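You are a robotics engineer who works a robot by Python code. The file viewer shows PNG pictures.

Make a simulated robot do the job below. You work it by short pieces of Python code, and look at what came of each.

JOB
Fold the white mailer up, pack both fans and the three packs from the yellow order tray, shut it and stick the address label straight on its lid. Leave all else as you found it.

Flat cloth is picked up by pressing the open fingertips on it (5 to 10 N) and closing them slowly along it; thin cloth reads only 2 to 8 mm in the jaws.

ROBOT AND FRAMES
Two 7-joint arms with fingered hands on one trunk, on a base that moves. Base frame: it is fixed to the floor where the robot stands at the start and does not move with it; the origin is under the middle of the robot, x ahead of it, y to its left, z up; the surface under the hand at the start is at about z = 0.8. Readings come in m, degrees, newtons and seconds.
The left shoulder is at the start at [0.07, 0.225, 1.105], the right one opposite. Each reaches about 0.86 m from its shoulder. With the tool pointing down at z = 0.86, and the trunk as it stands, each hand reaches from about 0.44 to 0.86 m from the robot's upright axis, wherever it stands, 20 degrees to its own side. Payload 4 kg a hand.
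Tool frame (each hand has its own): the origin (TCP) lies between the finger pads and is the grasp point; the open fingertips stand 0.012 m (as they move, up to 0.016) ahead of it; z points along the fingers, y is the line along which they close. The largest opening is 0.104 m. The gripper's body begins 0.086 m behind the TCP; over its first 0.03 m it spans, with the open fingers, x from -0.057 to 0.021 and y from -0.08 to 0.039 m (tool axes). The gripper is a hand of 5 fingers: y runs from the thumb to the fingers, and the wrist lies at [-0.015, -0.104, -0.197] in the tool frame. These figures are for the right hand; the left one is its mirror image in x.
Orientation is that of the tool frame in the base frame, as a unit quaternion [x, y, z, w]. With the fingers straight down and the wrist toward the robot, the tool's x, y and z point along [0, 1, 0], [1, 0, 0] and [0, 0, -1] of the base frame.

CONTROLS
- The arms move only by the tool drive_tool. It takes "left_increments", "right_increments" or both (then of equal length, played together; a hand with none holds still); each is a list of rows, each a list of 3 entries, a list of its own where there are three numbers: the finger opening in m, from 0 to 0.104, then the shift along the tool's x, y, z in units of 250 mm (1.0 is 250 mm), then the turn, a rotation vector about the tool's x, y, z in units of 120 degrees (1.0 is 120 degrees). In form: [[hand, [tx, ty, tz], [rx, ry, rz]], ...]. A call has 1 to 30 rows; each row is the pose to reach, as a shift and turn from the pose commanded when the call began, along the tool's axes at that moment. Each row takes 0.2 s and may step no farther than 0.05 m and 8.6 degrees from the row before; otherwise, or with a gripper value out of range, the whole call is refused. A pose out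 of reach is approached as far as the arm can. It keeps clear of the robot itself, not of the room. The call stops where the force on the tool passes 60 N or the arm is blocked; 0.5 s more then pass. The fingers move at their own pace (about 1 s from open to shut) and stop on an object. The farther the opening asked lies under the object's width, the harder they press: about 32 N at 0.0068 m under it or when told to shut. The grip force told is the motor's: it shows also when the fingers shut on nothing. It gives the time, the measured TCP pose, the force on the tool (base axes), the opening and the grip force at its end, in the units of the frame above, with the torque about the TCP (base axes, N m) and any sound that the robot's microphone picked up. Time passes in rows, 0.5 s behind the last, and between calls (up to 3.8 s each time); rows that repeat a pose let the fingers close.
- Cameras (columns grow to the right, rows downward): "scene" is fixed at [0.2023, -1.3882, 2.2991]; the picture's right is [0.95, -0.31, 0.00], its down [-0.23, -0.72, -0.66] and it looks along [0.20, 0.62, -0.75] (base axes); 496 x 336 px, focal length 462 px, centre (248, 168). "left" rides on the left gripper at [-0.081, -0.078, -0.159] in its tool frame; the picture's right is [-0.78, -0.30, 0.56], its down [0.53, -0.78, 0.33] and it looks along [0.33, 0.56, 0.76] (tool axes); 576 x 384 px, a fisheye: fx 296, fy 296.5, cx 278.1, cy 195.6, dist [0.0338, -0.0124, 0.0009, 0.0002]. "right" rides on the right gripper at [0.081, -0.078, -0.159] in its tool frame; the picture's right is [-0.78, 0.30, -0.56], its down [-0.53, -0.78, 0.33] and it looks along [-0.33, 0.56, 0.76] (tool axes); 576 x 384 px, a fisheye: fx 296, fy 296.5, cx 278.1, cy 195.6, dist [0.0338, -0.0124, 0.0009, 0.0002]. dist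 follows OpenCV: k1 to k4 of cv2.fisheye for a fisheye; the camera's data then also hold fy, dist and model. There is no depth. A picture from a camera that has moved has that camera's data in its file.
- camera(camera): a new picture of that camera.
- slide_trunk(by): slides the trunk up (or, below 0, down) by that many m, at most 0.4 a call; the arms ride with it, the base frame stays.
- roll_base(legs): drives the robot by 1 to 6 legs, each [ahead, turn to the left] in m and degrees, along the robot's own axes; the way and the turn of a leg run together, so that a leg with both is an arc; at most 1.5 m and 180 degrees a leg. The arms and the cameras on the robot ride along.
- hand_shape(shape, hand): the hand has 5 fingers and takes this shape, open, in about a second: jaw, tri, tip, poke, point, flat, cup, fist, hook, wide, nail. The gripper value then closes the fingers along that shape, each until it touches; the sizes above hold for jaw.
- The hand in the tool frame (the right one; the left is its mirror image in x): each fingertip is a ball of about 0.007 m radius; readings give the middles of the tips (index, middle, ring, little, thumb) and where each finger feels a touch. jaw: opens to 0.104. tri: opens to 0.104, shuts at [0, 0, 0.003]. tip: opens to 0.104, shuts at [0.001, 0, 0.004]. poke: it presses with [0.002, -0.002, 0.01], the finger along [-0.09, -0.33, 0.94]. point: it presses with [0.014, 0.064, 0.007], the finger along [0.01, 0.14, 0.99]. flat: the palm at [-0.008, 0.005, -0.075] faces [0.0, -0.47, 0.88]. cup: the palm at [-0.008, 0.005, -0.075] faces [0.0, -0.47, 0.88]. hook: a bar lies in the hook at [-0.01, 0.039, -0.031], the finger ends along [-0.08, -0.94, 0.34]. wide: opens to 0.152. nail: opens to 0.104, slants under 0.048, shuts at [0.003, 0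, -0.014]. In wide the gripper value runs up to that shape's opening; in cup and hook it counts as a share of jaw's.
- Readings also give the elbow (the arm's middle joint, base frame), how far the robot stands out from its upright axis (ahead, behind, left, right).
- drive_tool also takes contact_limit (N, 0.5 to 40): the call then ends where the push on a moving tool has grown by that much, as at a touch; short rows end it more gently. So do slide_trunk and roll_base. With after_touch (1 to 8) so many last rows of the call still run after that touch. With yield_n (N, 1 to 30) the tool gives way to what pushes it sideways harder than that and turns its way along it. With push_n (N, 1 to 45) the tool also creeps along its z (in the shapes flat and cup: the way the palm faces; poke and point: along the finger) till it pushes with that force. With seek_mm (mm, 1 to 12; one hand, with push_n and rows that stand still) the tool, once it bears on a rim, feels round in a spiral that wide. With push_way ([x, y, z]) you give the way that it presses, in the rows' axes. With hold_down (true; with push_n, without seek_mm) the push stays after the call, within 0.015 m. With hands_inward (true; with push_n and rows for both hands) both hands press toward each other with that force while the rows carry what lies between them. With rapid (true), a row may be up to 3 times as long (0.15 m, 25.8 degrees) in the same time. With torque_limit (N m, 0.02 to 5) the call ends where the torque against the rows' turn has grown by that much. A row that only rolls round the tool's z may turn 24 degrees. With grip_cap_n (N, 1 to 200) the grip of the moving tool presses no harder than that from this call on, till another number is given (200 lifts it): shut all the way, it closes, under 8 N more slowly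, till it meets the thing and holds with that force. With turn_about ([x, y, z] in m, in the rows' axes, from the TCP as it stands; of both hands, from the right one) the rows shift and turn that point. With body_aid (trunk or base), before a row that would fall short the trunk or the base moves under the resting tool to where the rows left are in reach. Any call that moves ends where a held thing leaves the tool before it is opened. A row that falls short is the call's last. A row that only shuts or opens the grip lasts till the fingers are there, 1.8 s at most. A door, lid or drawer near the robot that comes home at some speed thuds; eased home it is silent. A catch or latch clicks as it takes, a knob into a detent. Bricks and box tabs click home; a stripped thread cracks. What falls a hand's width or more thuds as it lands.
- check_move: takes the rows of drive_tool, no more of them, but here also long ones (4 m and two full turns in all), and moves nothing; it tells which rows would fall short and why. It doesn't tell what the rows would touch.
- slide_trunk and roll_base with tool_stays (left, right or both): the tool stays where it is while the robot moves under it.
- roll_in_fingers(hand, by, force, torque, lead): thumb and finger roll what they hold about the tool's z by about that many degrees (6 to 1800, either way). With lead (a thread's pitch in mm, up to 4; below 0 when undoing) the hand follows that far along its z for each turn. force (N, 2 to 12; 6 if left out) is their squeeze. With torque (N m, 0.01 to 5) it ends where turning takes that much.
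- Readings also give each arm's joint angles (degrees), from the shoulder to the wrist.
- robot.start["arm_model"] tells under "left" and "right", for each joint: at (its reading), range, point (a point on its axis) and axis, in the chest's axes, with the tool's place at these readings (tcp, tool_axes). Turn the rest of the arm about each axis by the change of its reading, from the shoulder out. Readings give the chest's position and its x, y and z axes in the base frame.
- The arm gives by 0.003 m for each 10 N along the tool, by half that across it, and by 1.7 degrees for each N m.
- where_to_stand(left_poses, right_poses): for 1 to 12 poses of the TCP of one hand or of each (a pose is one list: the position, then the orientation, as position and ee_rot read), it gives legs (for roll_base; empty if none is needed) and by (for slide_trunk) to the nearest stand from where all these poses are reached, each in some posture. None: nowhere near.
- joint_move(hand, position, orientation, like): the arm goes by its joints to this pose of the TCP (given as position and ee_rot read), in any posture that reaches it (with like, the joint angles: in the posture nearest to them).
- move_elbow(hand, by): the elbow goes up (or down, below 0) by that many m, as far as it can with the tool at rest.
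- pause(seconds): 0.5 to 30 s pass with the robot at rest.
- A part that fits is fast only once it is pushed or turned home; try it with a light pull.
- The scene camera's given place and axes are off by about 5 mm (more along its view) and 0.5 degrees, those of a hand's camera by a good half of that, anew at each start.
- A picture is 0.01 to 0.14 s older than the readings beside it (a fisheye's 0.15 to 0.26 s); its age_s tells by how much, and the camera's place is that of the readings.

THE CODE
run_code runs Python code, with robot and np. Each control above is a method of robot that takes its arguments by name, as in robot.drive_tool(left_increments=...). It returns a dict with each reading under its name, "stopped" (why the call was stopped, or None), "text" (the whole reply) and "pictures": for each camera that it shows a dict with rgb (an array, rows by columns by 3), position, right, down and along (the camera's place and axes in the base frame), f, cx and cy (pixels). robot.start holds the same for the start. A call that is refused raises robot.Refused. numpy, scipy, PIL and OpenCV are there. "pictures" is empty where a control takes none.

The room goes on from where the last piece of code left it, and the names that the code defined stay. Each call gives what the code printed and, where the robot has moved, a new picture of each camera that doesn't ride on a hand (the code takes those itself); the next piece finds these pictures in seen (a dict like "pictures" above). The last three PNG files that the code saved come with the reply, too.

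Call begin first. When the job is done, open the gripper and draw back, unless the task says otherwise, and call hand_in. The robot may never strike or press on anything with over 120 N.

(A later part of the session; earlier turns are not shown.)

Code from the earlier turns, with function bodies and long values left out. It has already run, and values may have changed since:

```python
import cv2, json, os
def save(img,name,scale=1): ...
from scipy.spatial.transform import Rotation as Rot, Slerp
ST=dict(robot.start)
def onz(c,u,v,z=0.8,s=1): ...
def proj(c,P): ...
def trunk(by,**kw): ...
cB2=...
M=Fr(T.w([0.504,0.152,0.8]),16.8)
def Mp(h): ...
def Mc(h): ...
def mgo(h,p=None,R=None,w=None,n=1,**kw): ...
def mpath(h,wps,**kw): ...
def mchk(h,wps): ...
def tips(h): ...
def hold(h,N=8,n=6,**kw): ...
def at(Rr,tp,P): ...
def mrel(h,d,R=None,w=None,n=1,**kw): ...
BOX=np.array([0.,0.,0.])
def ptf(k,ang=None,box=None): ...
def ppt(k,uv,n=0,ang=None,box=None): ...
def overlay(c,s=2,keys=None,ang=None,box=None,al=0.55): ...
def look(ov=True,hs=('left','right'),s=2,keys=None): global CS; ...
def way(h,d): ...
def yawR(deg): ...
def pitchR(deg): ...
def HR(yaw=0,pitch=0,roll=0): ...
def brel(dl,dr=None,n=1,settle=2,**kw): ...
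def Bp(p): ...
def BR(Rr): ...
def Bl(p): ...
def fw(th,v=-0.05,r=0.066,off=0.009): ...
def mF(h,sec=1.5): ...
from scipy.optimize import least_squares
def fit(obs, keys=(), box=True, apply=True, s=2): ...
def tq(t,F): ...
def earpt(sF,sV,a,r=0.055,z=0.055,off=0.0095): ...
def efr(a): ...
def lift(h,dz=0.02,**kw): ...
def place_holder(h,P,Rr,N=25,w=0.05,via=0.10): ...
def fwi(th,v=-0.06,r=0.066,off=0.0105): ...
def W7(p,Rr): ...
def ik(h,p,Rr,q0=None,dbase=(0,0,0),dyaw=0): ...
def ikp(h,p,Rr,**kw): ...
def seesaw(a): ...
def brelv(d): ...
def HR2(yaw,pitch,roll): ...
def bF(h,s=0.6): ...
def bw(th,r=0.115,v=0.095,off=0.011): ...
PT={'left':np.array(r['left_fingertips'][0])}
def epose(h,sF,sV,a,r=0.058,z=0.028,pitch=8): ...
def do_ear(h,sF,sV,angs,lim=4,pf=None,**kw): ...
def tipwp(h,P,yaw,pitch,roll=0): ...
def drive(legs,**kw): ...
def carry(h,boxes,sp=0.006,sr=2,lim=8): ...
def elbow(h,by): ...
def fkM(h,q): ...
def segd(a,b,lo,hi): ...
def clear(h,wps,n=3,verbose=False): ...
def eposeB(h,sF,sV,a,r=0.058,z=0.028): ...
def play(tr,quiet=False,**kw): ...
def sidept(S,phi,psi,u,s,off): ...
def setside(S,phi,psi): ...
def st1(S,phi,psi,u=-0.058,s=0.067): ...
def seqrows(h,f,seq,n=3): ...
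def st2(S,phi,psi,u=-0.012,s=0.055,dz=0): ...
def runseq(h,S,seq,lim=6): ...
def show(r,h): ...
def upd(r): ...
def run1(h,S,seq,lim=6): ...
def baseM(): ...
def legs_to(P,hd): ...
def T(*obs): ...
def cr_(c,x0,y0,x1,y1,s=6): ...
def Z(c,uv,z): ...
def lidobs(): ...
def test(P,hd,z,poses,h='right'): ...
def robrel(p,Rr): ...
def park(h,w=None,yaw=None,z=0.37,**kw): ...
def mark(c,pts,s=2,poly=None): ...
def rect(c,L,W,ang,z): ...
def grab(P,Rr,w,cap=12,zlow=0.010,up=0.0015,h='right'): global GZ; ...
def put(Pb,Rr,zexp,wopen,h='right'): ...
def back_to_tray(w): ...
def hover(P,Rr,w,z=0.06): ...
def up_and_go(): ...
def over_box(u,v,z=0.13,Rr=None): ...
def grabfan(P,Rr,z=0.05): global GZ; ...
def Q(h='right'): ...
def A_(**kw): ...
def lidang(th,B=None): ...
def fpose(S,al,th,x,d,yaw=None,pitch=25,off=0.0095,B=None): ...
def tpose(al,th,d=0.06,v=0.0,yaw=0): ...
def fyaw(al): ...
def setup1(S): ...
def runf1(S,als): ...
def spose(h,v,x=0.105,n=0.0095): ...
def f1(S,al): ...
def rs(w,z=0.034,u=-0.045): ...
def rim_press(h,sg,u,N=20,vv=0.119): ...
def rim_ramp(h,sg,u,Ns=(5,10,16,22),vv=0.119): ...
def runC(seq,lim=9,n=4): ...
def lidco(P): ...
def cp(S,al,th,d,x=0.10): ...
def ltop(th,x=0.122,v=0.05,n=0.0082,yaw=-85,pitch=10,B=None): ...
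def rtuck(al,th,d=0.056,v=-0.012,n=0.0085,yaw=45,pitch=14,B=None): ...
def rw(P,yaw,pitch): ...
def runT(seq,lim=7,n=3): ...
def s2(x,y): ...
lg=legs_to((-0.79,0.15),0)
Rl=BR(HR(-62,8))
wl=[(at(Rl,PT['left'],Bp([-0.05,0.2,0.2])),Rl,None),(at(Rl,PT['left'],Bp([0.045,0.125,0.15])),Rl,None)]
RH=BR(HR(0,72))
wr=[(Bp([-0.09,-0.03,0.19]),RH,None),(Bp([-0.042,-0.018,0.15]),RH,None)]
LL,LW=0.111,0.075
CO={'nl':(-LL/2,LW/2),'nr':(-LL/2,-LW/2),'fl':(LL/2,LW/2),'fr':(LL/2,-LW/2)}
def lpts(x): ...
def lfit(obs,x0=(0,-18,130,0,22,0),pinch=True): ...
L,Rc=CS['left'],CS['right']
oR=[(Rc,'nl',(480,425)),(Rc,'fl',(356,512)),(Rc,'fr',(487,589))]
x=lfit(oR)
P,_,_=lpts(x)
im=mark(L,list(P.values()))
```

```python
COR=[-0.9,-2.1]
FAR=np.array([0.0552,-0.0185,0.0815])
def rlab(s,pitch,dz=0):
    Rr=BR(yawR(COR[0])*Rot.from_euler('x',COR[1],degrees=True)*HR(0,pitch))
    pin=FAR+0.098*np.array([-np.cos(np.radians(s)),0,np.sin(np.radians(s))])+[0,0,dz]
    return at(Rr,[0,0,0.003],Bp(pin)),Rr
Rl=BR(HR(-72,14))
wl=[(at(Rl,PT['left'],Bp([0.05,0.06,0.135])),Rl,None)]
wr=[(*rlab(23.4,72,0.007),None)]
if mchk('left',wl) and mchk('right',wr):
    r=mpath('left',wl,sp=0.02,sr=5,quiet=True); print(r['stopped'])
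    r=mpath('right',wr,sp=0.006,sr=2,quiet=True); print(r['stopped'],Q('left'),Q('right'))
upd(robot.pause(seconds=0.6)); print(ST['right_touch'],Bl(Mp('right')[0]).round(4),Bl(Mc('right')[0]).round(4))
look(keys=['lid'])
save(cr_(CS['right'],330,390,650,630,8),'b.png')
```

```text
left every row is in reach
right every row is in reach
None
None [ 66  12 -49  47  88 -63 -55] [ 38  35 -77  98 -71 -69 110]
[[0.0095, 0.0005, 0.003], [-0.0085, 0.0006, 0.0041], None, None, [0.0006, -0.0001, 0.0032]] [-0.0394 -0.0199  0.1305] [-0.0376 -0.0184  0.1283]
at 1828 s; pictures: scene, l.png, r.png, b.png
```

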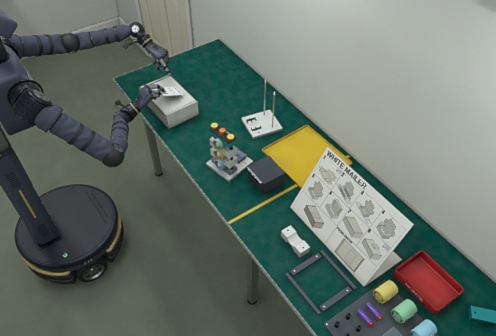

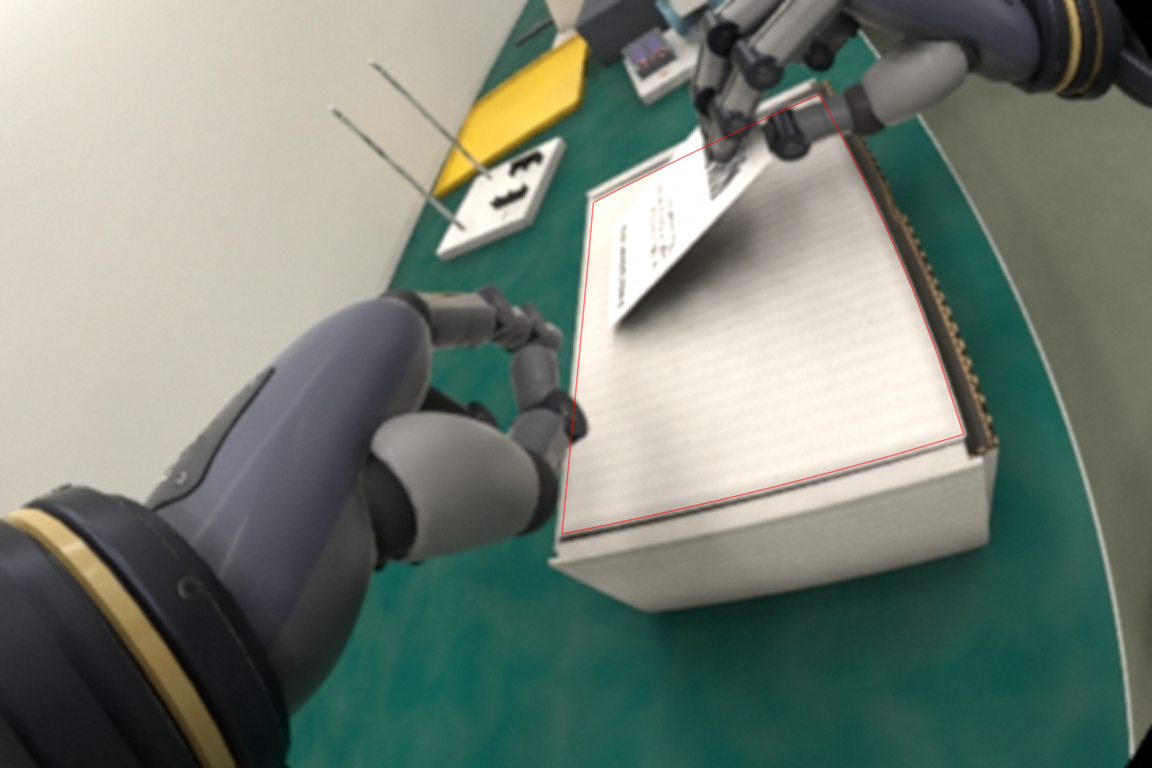

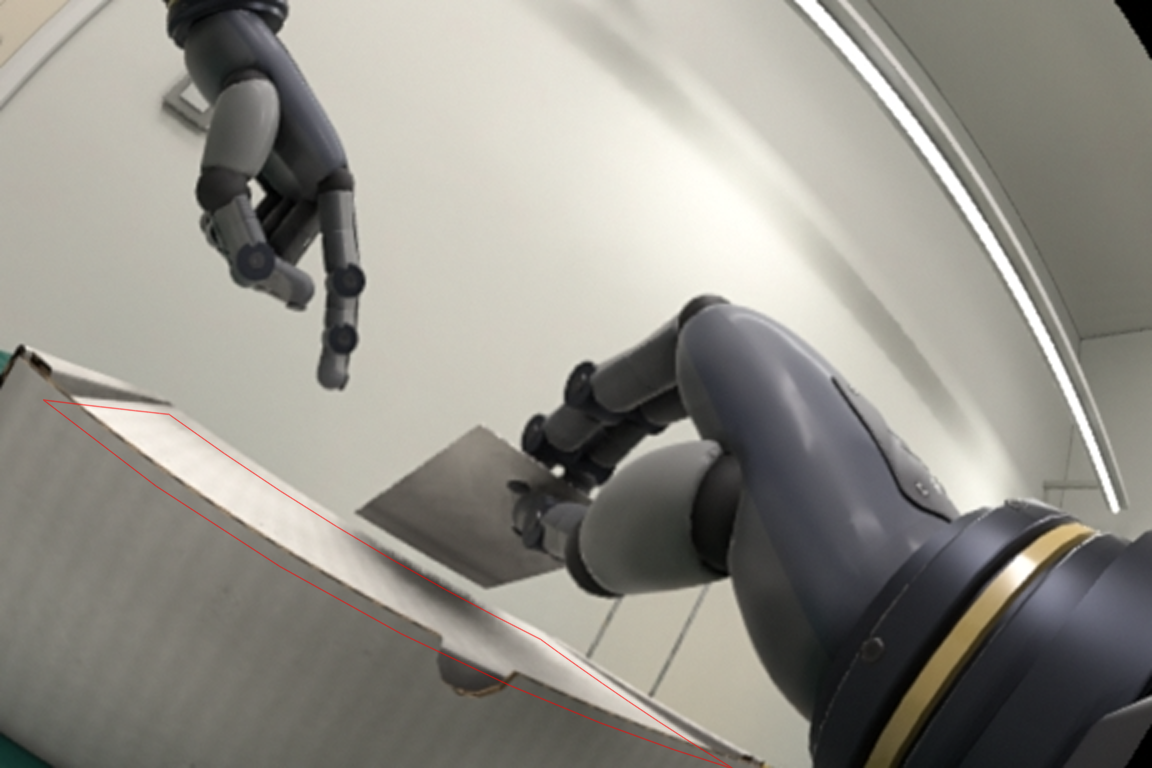

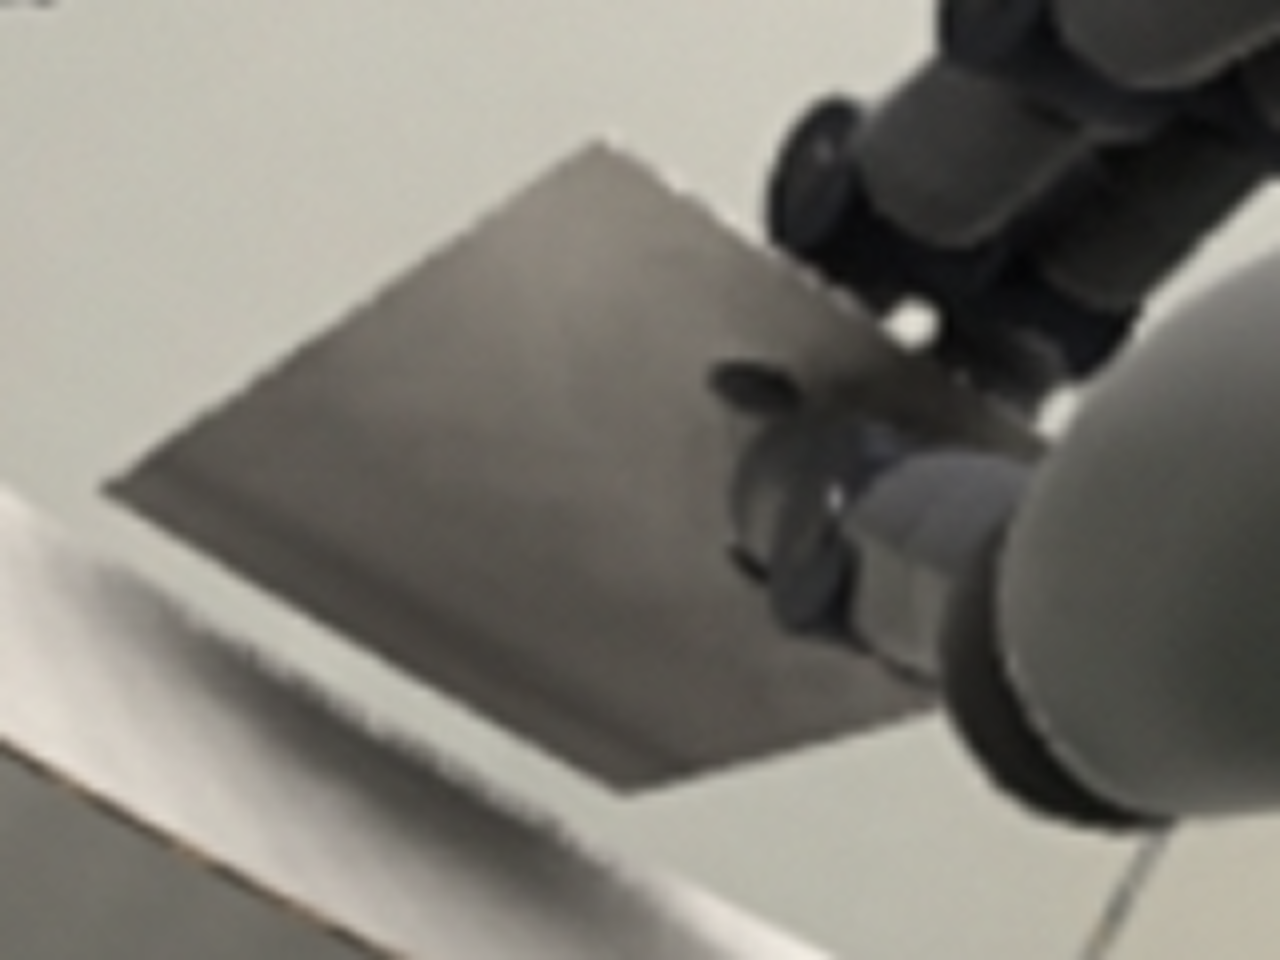

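```python
L,Rc=CS['left'],CS['right']
oR=[(Rc,'nl',(480,425)),(Rc,'fl',(356,512)),(Rc,'fr',(487,589))]
x=lfit(oR); P,_,_=lpts(x)
im=cv2.resize(L['rgb'],None,fx=8,fy=8,interpolation=cv2.INTER_CUBIC).astype(float)
im=np.clip((im-150)*2.4,0,255).astype(np.uint8)
for k,v in P.items():
    uv=(proj(L,M.w(v))[0]+.5)*8-.5; cv2.drawMarker(im,(int(uv[0]),int(uv[1])),(255,0,0),0,20,1)
save(im[400:1440,2280:3240],'a.png')
def ortho(c,z,ur=(-0.11,0.11),vr=(-0.15,0.15),k=3500):
    U,V=np.meshgrid(np.linspace(ur[1],ur[0],int((ur[1]-ur[0])*k)),np.linspace(vr[1],vr[0],int((vr[1]-vr[0])*k)),indexing='ij')
    Pw=M.w(Bp(np.c_[U.ravel(),V.ravel(),np.full(U.size,z)])); uv=proj(c,Pw).astype(np.float32)
    return cv2.remap(c['rgb'],uv[:,0].reshape(U.shape),uv[:,1].reshape(U.shape),cv2.INTER_CUBIC)
save(ortho(L,0.081),'b.png')
```

```text
x [  1.3 -20.5 114.1  -0.1  22.9   0.3] res [-0.1  0.5 -1.4 -1.1  1.4  0.9 -0.8] pinch in label [-0.0409  0.0005 -0.0004]
{'nl': array([-0.0498,  0.017 ,  0.1358]), 'nr': array([-0.05  , -0.058 ,  0.1355]), 'fl': array([0.0525, 0.0169, 0.0927]), 'fr': array([ 0.0523, -0.0581,  0.0923])}
at 1828 s; pictures: a.png, b.png
```

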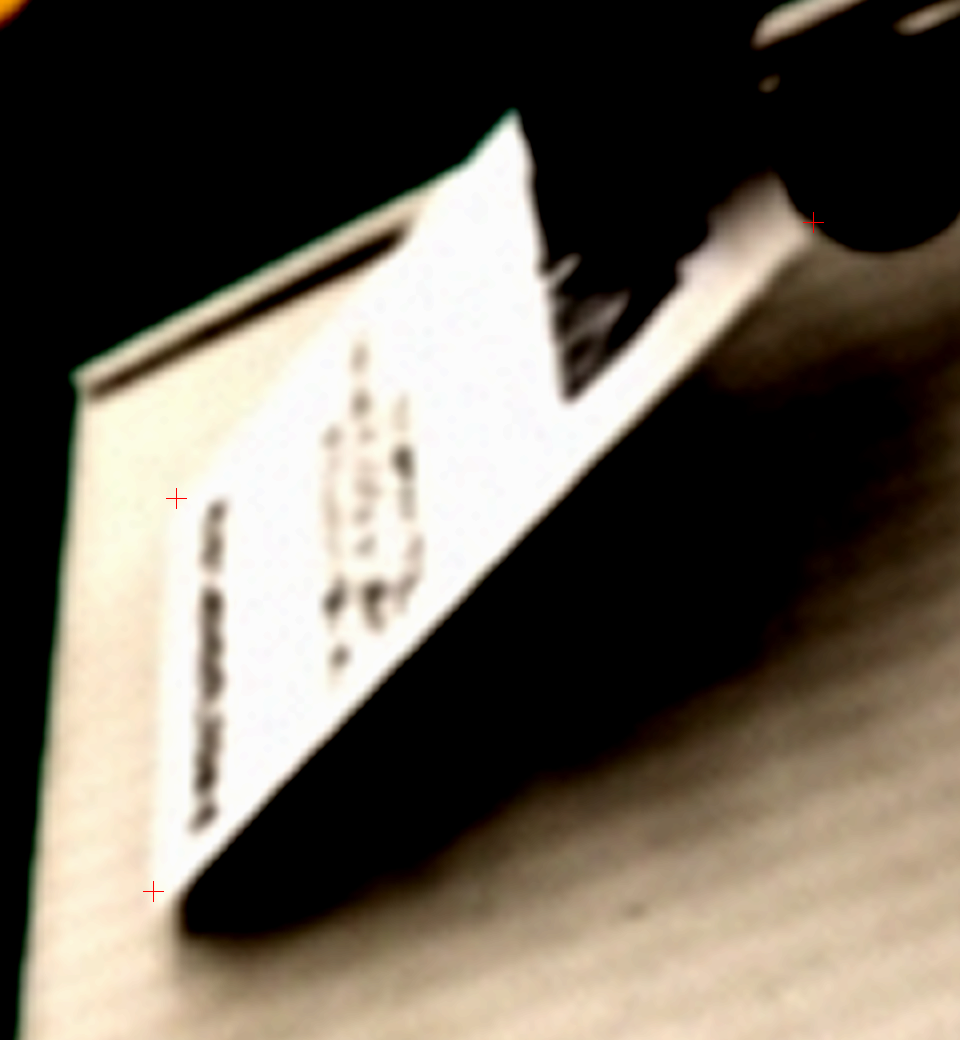

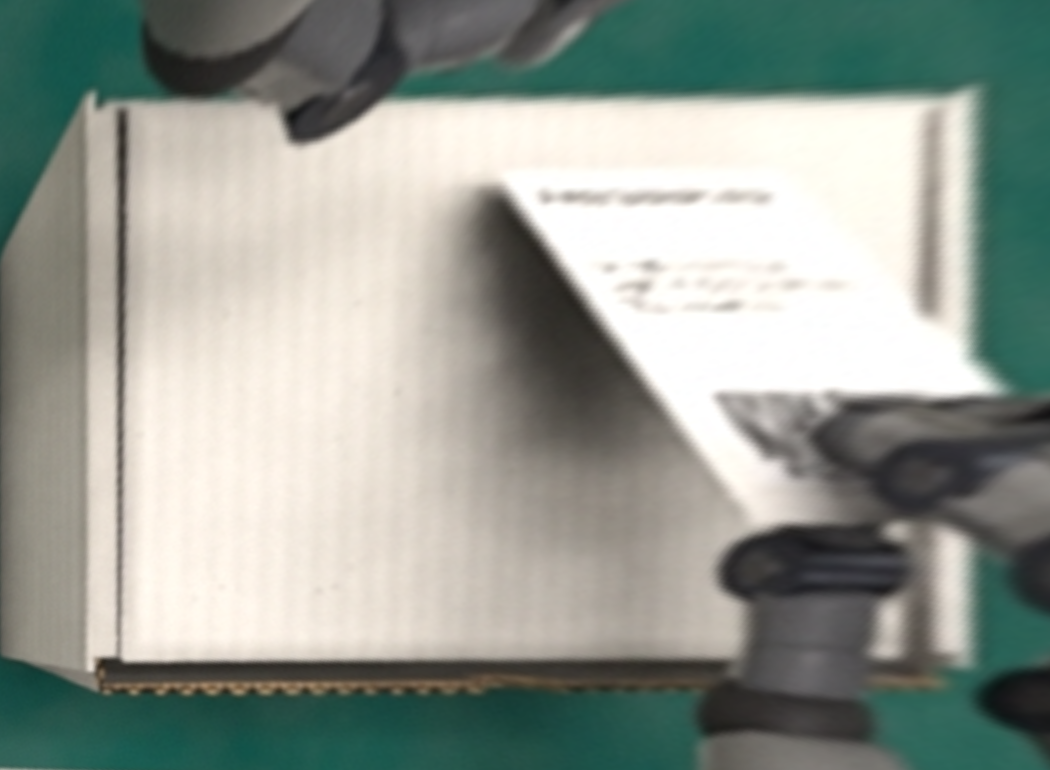

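```python
FAR=np.array([0.0565,-0.0175,0.080])
for s,pi_ in ((23.2,72),(20,70),(17,67),(14.5,65)):
    r=mgo('right',*rlab(s,pi_),n=3,quiet=True,contact_limit=2.5); f=bF('right'); print(s,r['stopped'],f,Bl(Mp('right')[0]).round(4),ST['right_touch'])
    if r['stopped'] or np.linalg.norm(f)>2.5: break
look(keys=['lid'])
save(ortho(CS['left'],0.081),'b.png')
```

```text
23.2 None [-0.3  0.3  0.4] [-0.0377 -0.0192  0.1204] [[0.0087, 0.0009, 0.0024], [-0.0093, 0.0015, 0.0041], None, None, [-0.0003, 0.0, 0.0025]]
20 None [-0.  0. -0.] [-0.0396 -0.0186  0.1156] [[0.009, 0.0012, 0.0027], [-0.0095, 0.0011, 0.0043], None, None, [0.0006, 0.0004, 0.0017]]
17 None [ 0.1 -0.   0.4] [-0.0403 -0.0187  0.112 ] [[0.0091, 0.0015, 0.0036], [-0.0088, 0.0009, 0.0052], None, None, [0.0008, -0.0009, 0.0024]]
14.5 None [-0.3 -0.1  0.6] [-0.0427 -0.0184  0.1069] [[0.009, 0.0011, 0.0032], [-0.0088, 0.0012, 0.0045], None, None, [-0.001, -0.0004, 0.0004]]
at 1834 s; pictures: scene, l.png, r.png, b.png
```

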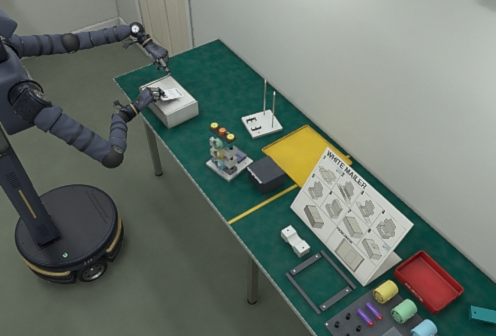

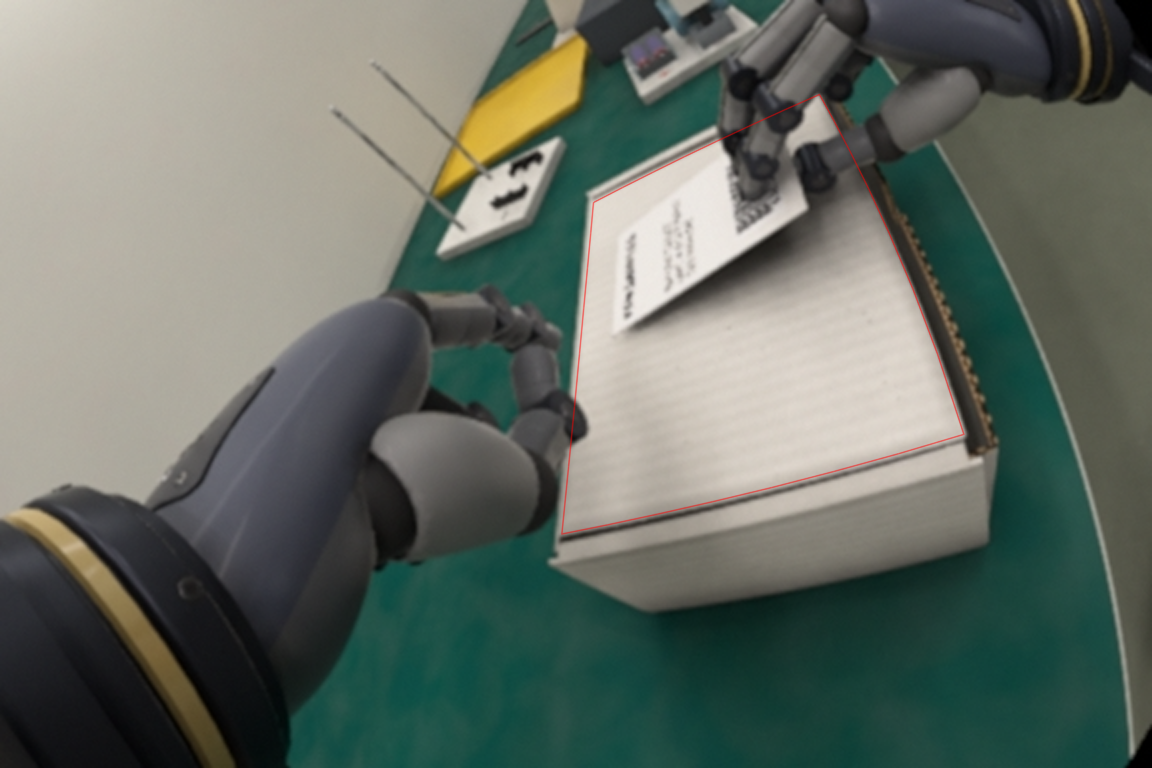

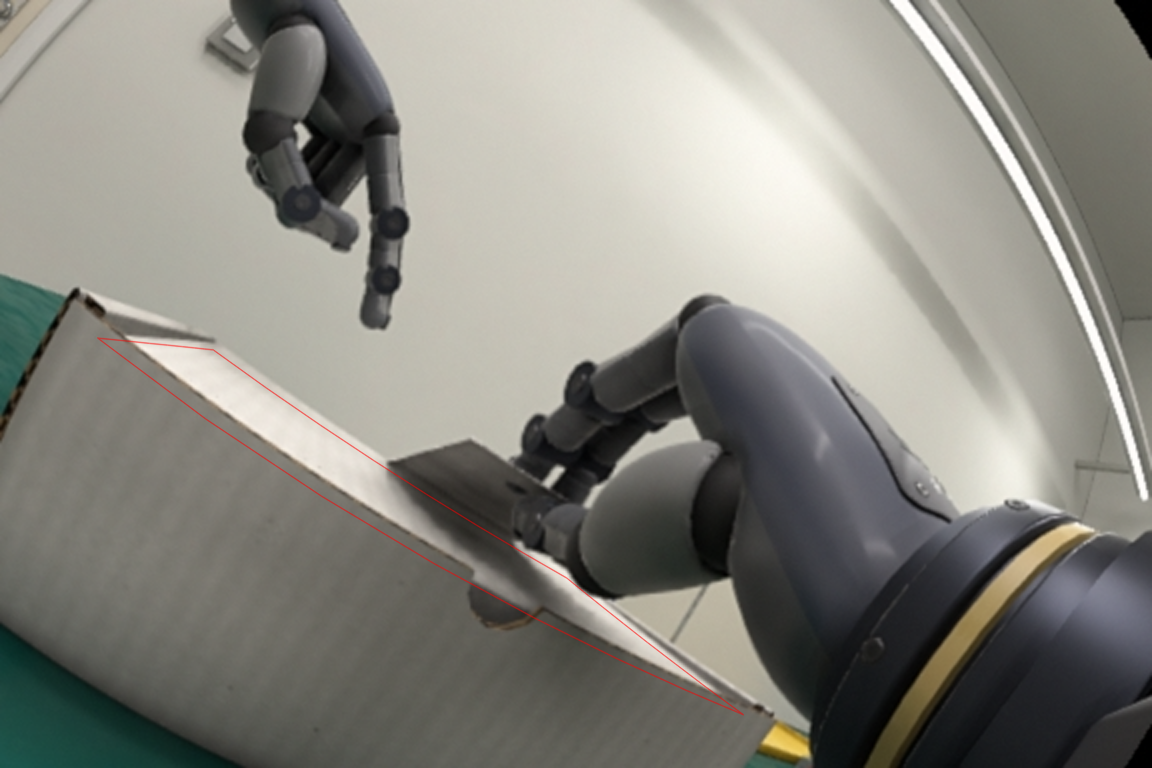

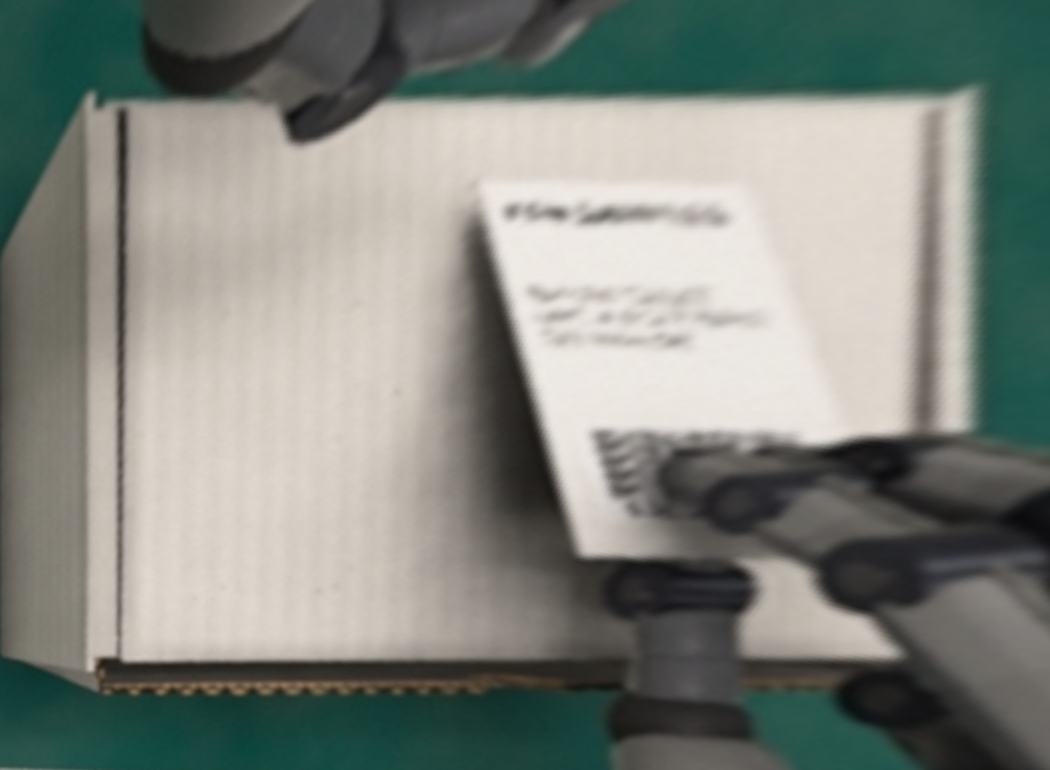

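```python
def und(c,px):
    p=np.array(onz(c,px[0],px[1],0.0,2))-np.array(c['position']); return [p@np.array(c['right'])/(p@np.array(c['along'])),p@np.array(c['down'])/(p@np.array(c['along']))]
src=np.float32([und(cB2,p) for p in ((362,204),(522,185),(516,281),(368,314))]); dst=np.float32([(0.082,0.125),(0.082,-0.125),(-0.082,-0.125),(-0.082,0.125)])
H=cv2.getPerspectiveTransform(src,dst)
print(cv2.perspectiveTransform(np.float32([[und(cB2,p) for p in ((435,210),(481,205),(479,275),(435,283))]]),H).round(4))
FAR=np.array([0.0560,-0.0145,0.080]); COR[0]=0.1
r=mgo('right',*rlab(14.5,65),n=4,quiet=True,contact_limit=2.5); f=bF('right'); print(r['stopped'],f,Bl(Mp('right')[0]).round(4))
look(keys=['lid'],hs=('left',))
save(ortho(CS['left'],0.082),'b.png')
```

```text
[[[ 0.0583  0.0193]
  [ 0.0568 -0.0548]
  [-0.058  -0.0554]
  [-0.0563  0.0193]]]
None [0.1 0.1 0.2] [-0.0429 -0.0157  0.108 ]
at 1836 s; pictures: scene, l.png, b.png
```

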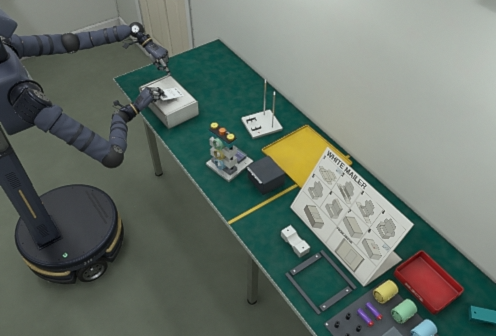

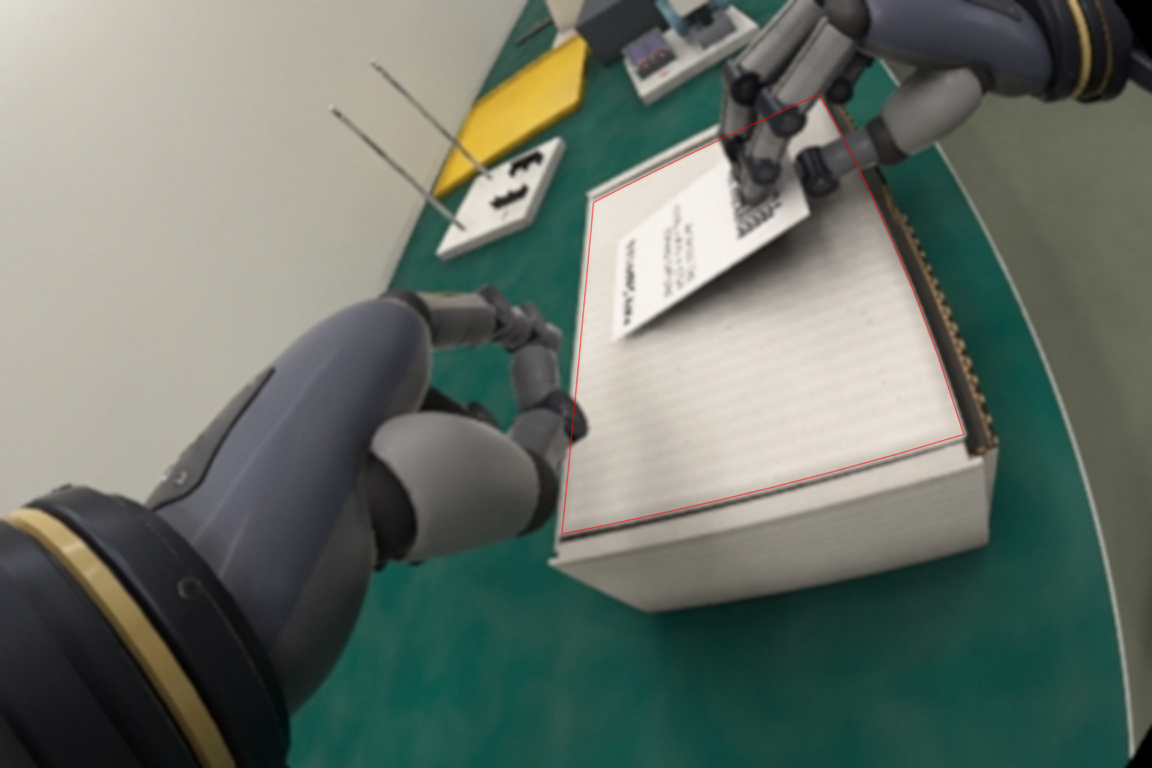

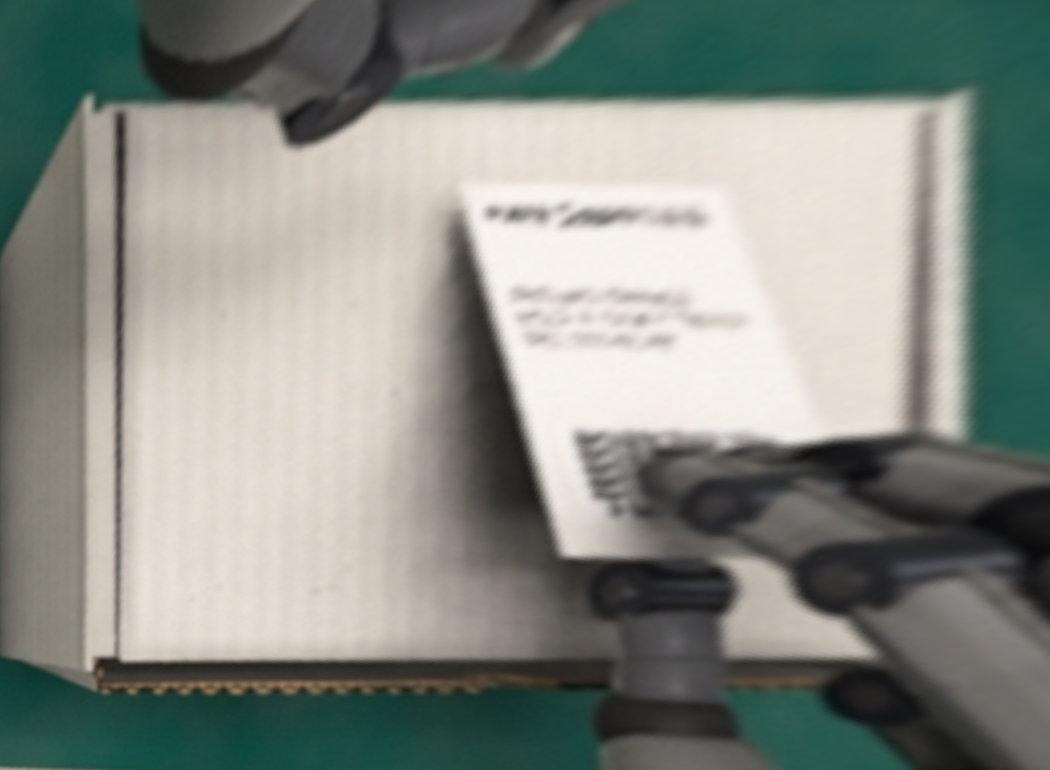

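```python
for s,pi_ in ((12.5,62),(11,60)):
    r=mgo('right',*rlab(s,pi_),n=3,quiet=True,contact_limit=2.5); f=bF('right'); print(s,r['stopped'],f,Bl(Mp('right')[0]).round(4),ST['right_touch'])
    if r['stopped'] or np.linalg.norm(f)>1.8: break
Rl=BR(HR(-72,10))
wl=[(at(Rl,PT['left'],Bp([0.045,-0.017,0.12])),Rl,None),(at(Rl,PT['left'],Bp([0.045,-0.017,0.099])),Rl,None)]
if mchk('left',wl+[(at(Rl,PT['left'],Bp([0.045,-0.017,0.085])),Rl,None)]):
    r=mpath('left',wl,sp=0.012,sr=4,quiet=True,contact_limit=2.5); print(r['stopped'],bF('left'),Bl(tips('left')[0]).round(4),Q('left'))
look(keys=['lid'])
save(ortho(CS['left'],0.082),'b.png')
```

```text
12.5 None [0.3 0.1 0.3] [-0.0445 -0.0164  0.104 ] [[0.0091, 0.0007, 0.005], [-0.0082, 0.0013, 0.0056], None, None, [0.0, -0.0005, 0.0009]]
11 None [-0.  -0.4  0.3] [-0.0434 -0.0159  0.1026] [[0.009, 0.0011, 0.0043], [-0.0073, 0.001, 0.0077], None, None, [0.0001, -0.0019, -0.0007]]
left every row is in reach
None [ 0.1  0.2 -0.3] [ 0.0444 -0.0141  0.1011] [ 68   1 -54  36  85 -58 -54]
at 1845 s; pictures: scene, l.png, r.png, b.png
```

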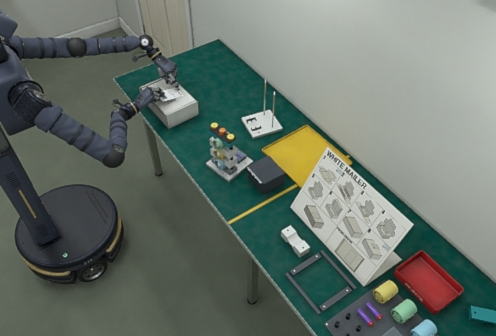

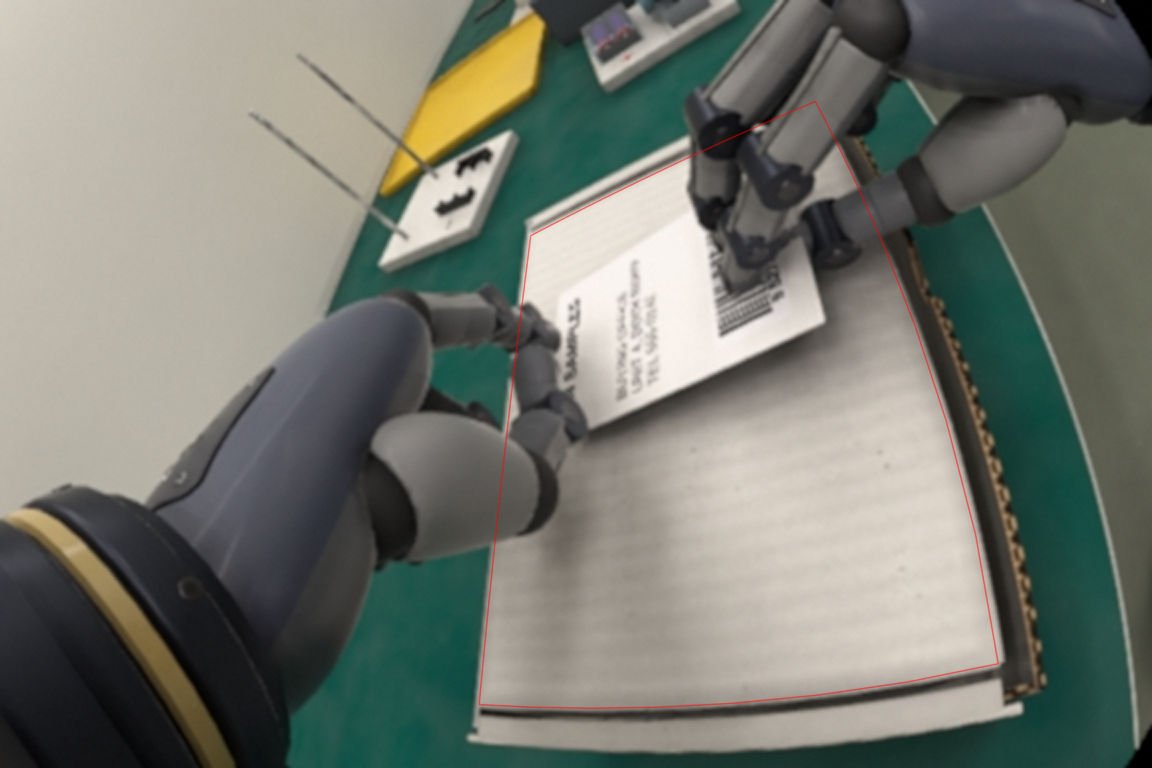

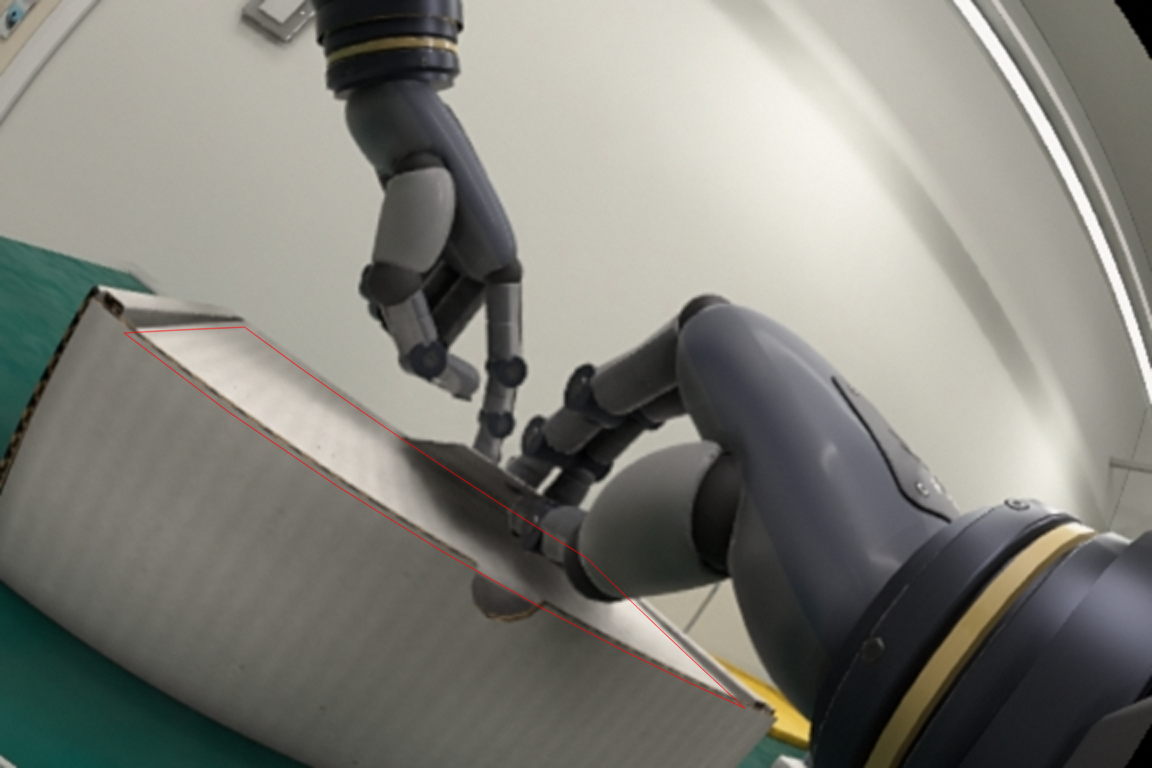

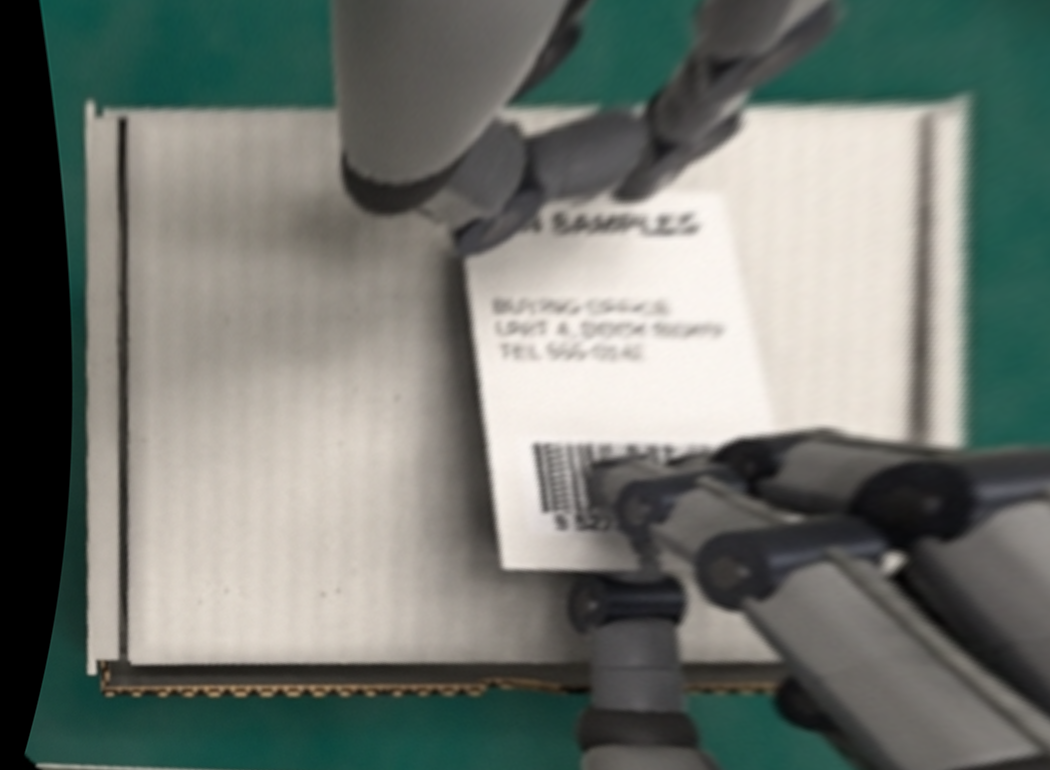

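```python
for i in range(10):
    r=mrel('left',[0,0,-0.0012],n=1,quiet=True,contact_limit=2.5); f=bF('left',0.5); 
    print(r['stopped'],f,Bl(tips('left')[0]).round(4),ST['left_touch'])
    if r['stopped'] or f[2]>0.9 : break
dn=Mp('left')[1].inv().apply([0,0,-1.0]); print(dn)
r=hold('left',N=2,n=6,push_way=dn.tolist())
print(bF('left',1.0),bF('right'),Bl(tips('left')[0]).round(4),ST['left_touch'],ST['right_touch'])
look(keys=['lid'])
save(ortho(CS['left'],0.082),'b.png')
```

```text
None [0.2 0.3 0.2] [ 0.0445 -0.0152  0.0991] None
None [-0.1  0.   0.2] [ 0.0438 -0.0146  0.0975] None
None [ 0.1  0.1 -0.5] [ 0.0443 -0.0152  0.0971] None
None [0.1 0.2 0.1] [ 0.0451 -0.0149  0.0965] None
None [-0.2 -0.1  0.2] [ 0.0451 -0.0163  0.0944] None
None [-0.1 -0.2  0.2] [ 0.0441 -0.0159  0.0931] None
None [ 0.1 -0.2 -0. ] [ 0.0445 -0.016   0.0913] None
None [0.1 0.1 0.6] [ 0.0444 -0.0181  0.0928] [[-0.0142, 0.0616, 0.0068], None, None, None, None]
None [-0.6  0.6  1.5] [ 0.044  -0.0154  0.0916] [[-0.0153, 0.0616, 0.0063], None, None, None, None]
[-0.0065 -0.1808  0.9835]
t=1855.6 stopped=None
  left pM=[-0.0136  0.1197  0.0791] FM=[ 0.2 -0.8  1.6] MM=[-0.12  0.04  0.07] w=0.0961 g=0.0 q=[ 67   0 -54  34  86 -57 -56]
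  > left_mean force: [0.32, -0.14, 1.19]
  > left_touch: [[-0.0148, 0.061, 0.0038], -, -, -, -]
  > right_mean force: [-0.28, -0.23, 0.43]
  > right_touch: [[0.0095, 0.0009, 0.0047], [-0.0075, 0.0005, 0.0059], -, -, [0.0002, -0.001, -0.0006]]
[ 0.2 -0.5  2.6] [ 0.  -0.   0.3] [ 0.0452 -0.0161  0.0909] [[-0.0155, 0.0605, 0.0045], None, None, None, None] [[0.0093, 0.0008, 0.005], [-0.0077, 0.0012, 0.0062], None, None, [0.0004, -0.0007, 0.0007]]
at 1857 s; pictures: scene, l.png, r.png, b.png
```

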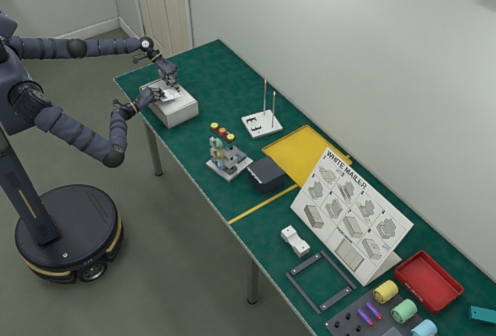

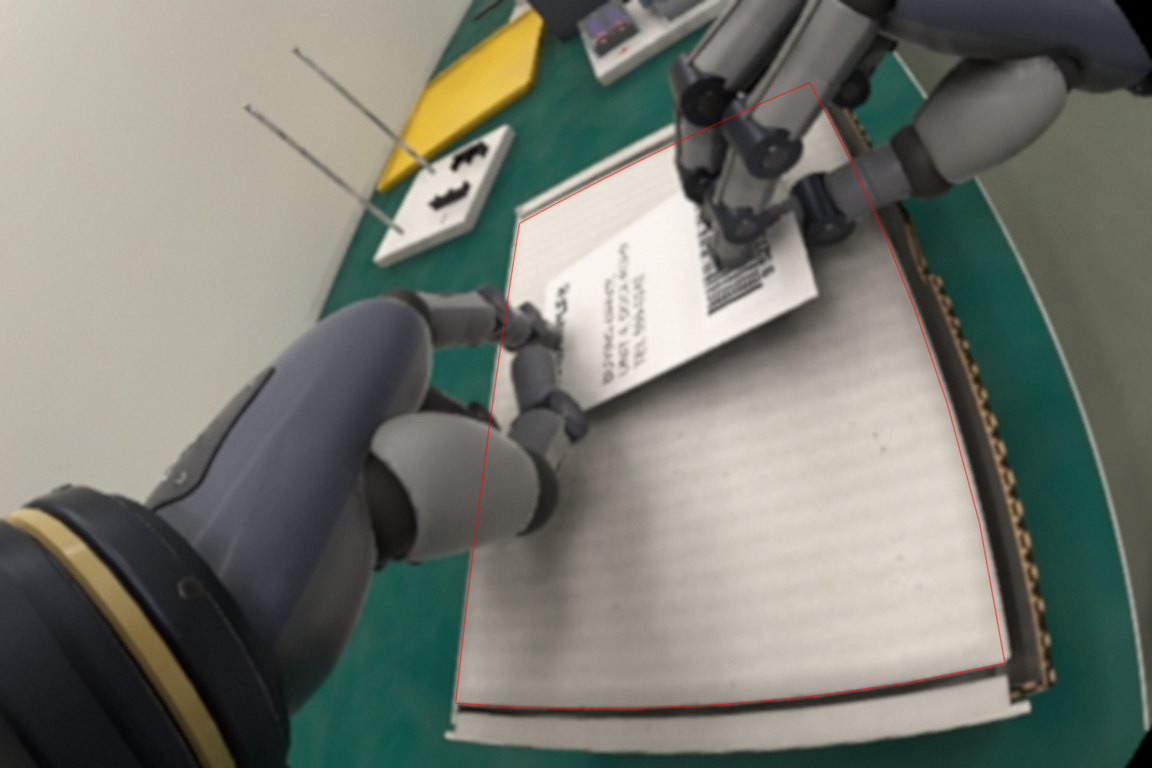

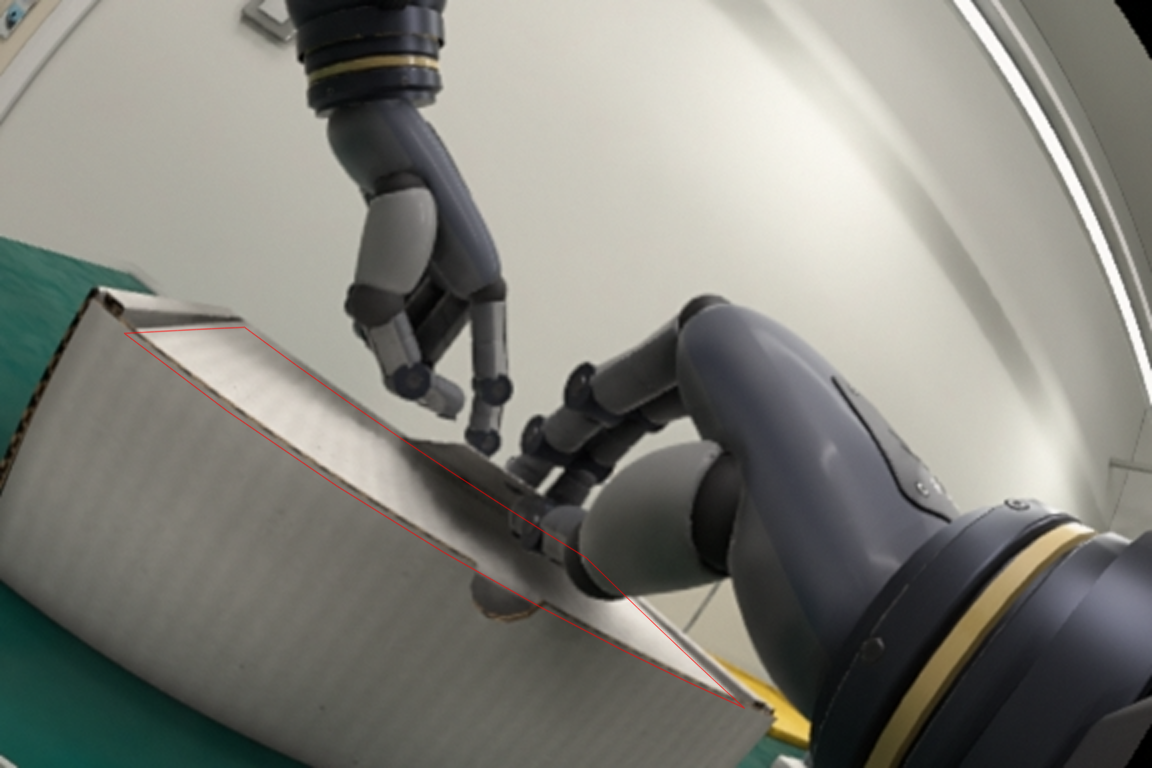

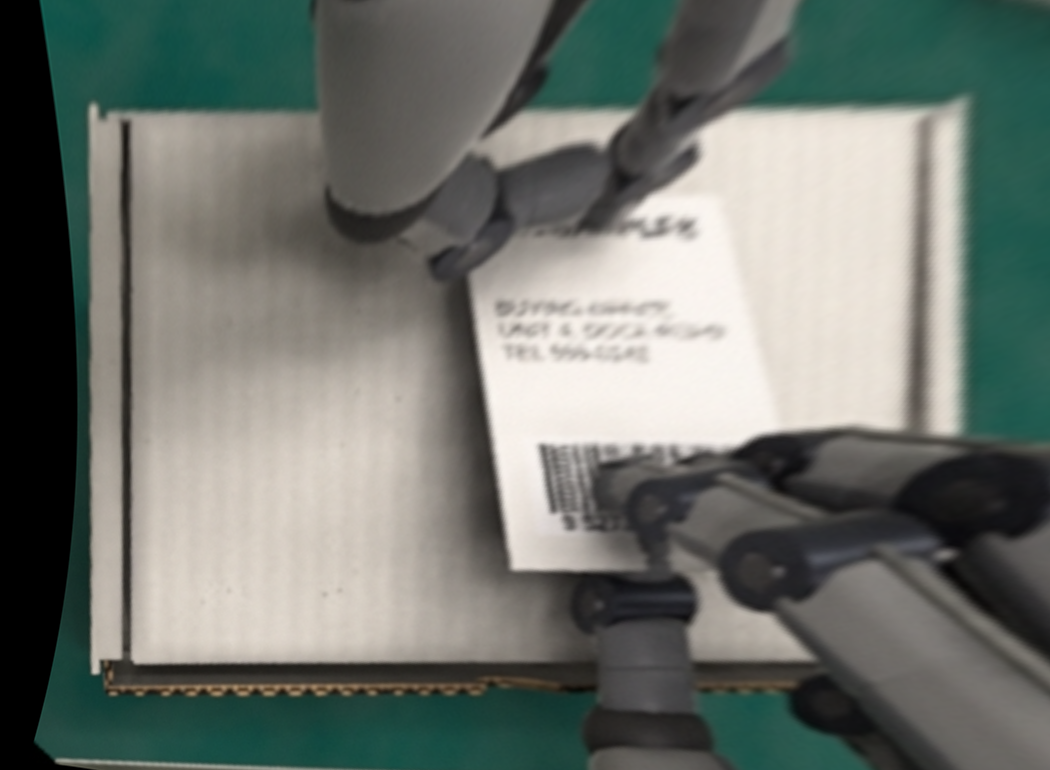

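```python
bx=lambda d: yawR(BOX[2]).apply(d)
r=mrel('right',bx([0,0,0.002]),w=0.009,n=4,quiet=True); print(r['stopped'],bF('right'),ST['right_touch'],bF('left'))
for i in range(4):
    r=mrel('right',bx([-0.008,0,0.0005]),n=4,quiet=True); print(r['stopped'],bF('right'),ST['right_touch'],Bl(tips('left')[0]).round(4))
look(keys=['lid'])
save(ortho(CS['left'],0.082),'b.png')
```

```text
None [ 0.1  0.2 -0.2] None [-0.4  0.2  2.2]
None [0.4 0.  0.2] None [ 0.0441 -0.016   0.0897]
None [-0.2  0.2  0. ] None [ 0.0444 -0.0151  0.09  ]
None [-0.6 -0.1 -0.3] None [ 0.0468 -0.016   0.0886]
None [-0.1 -0.1 -0.2] None [ 0.0445 -0.0178  0.0882]
at 1869 s; pictures: scene, l.png, r.png, b.png
```

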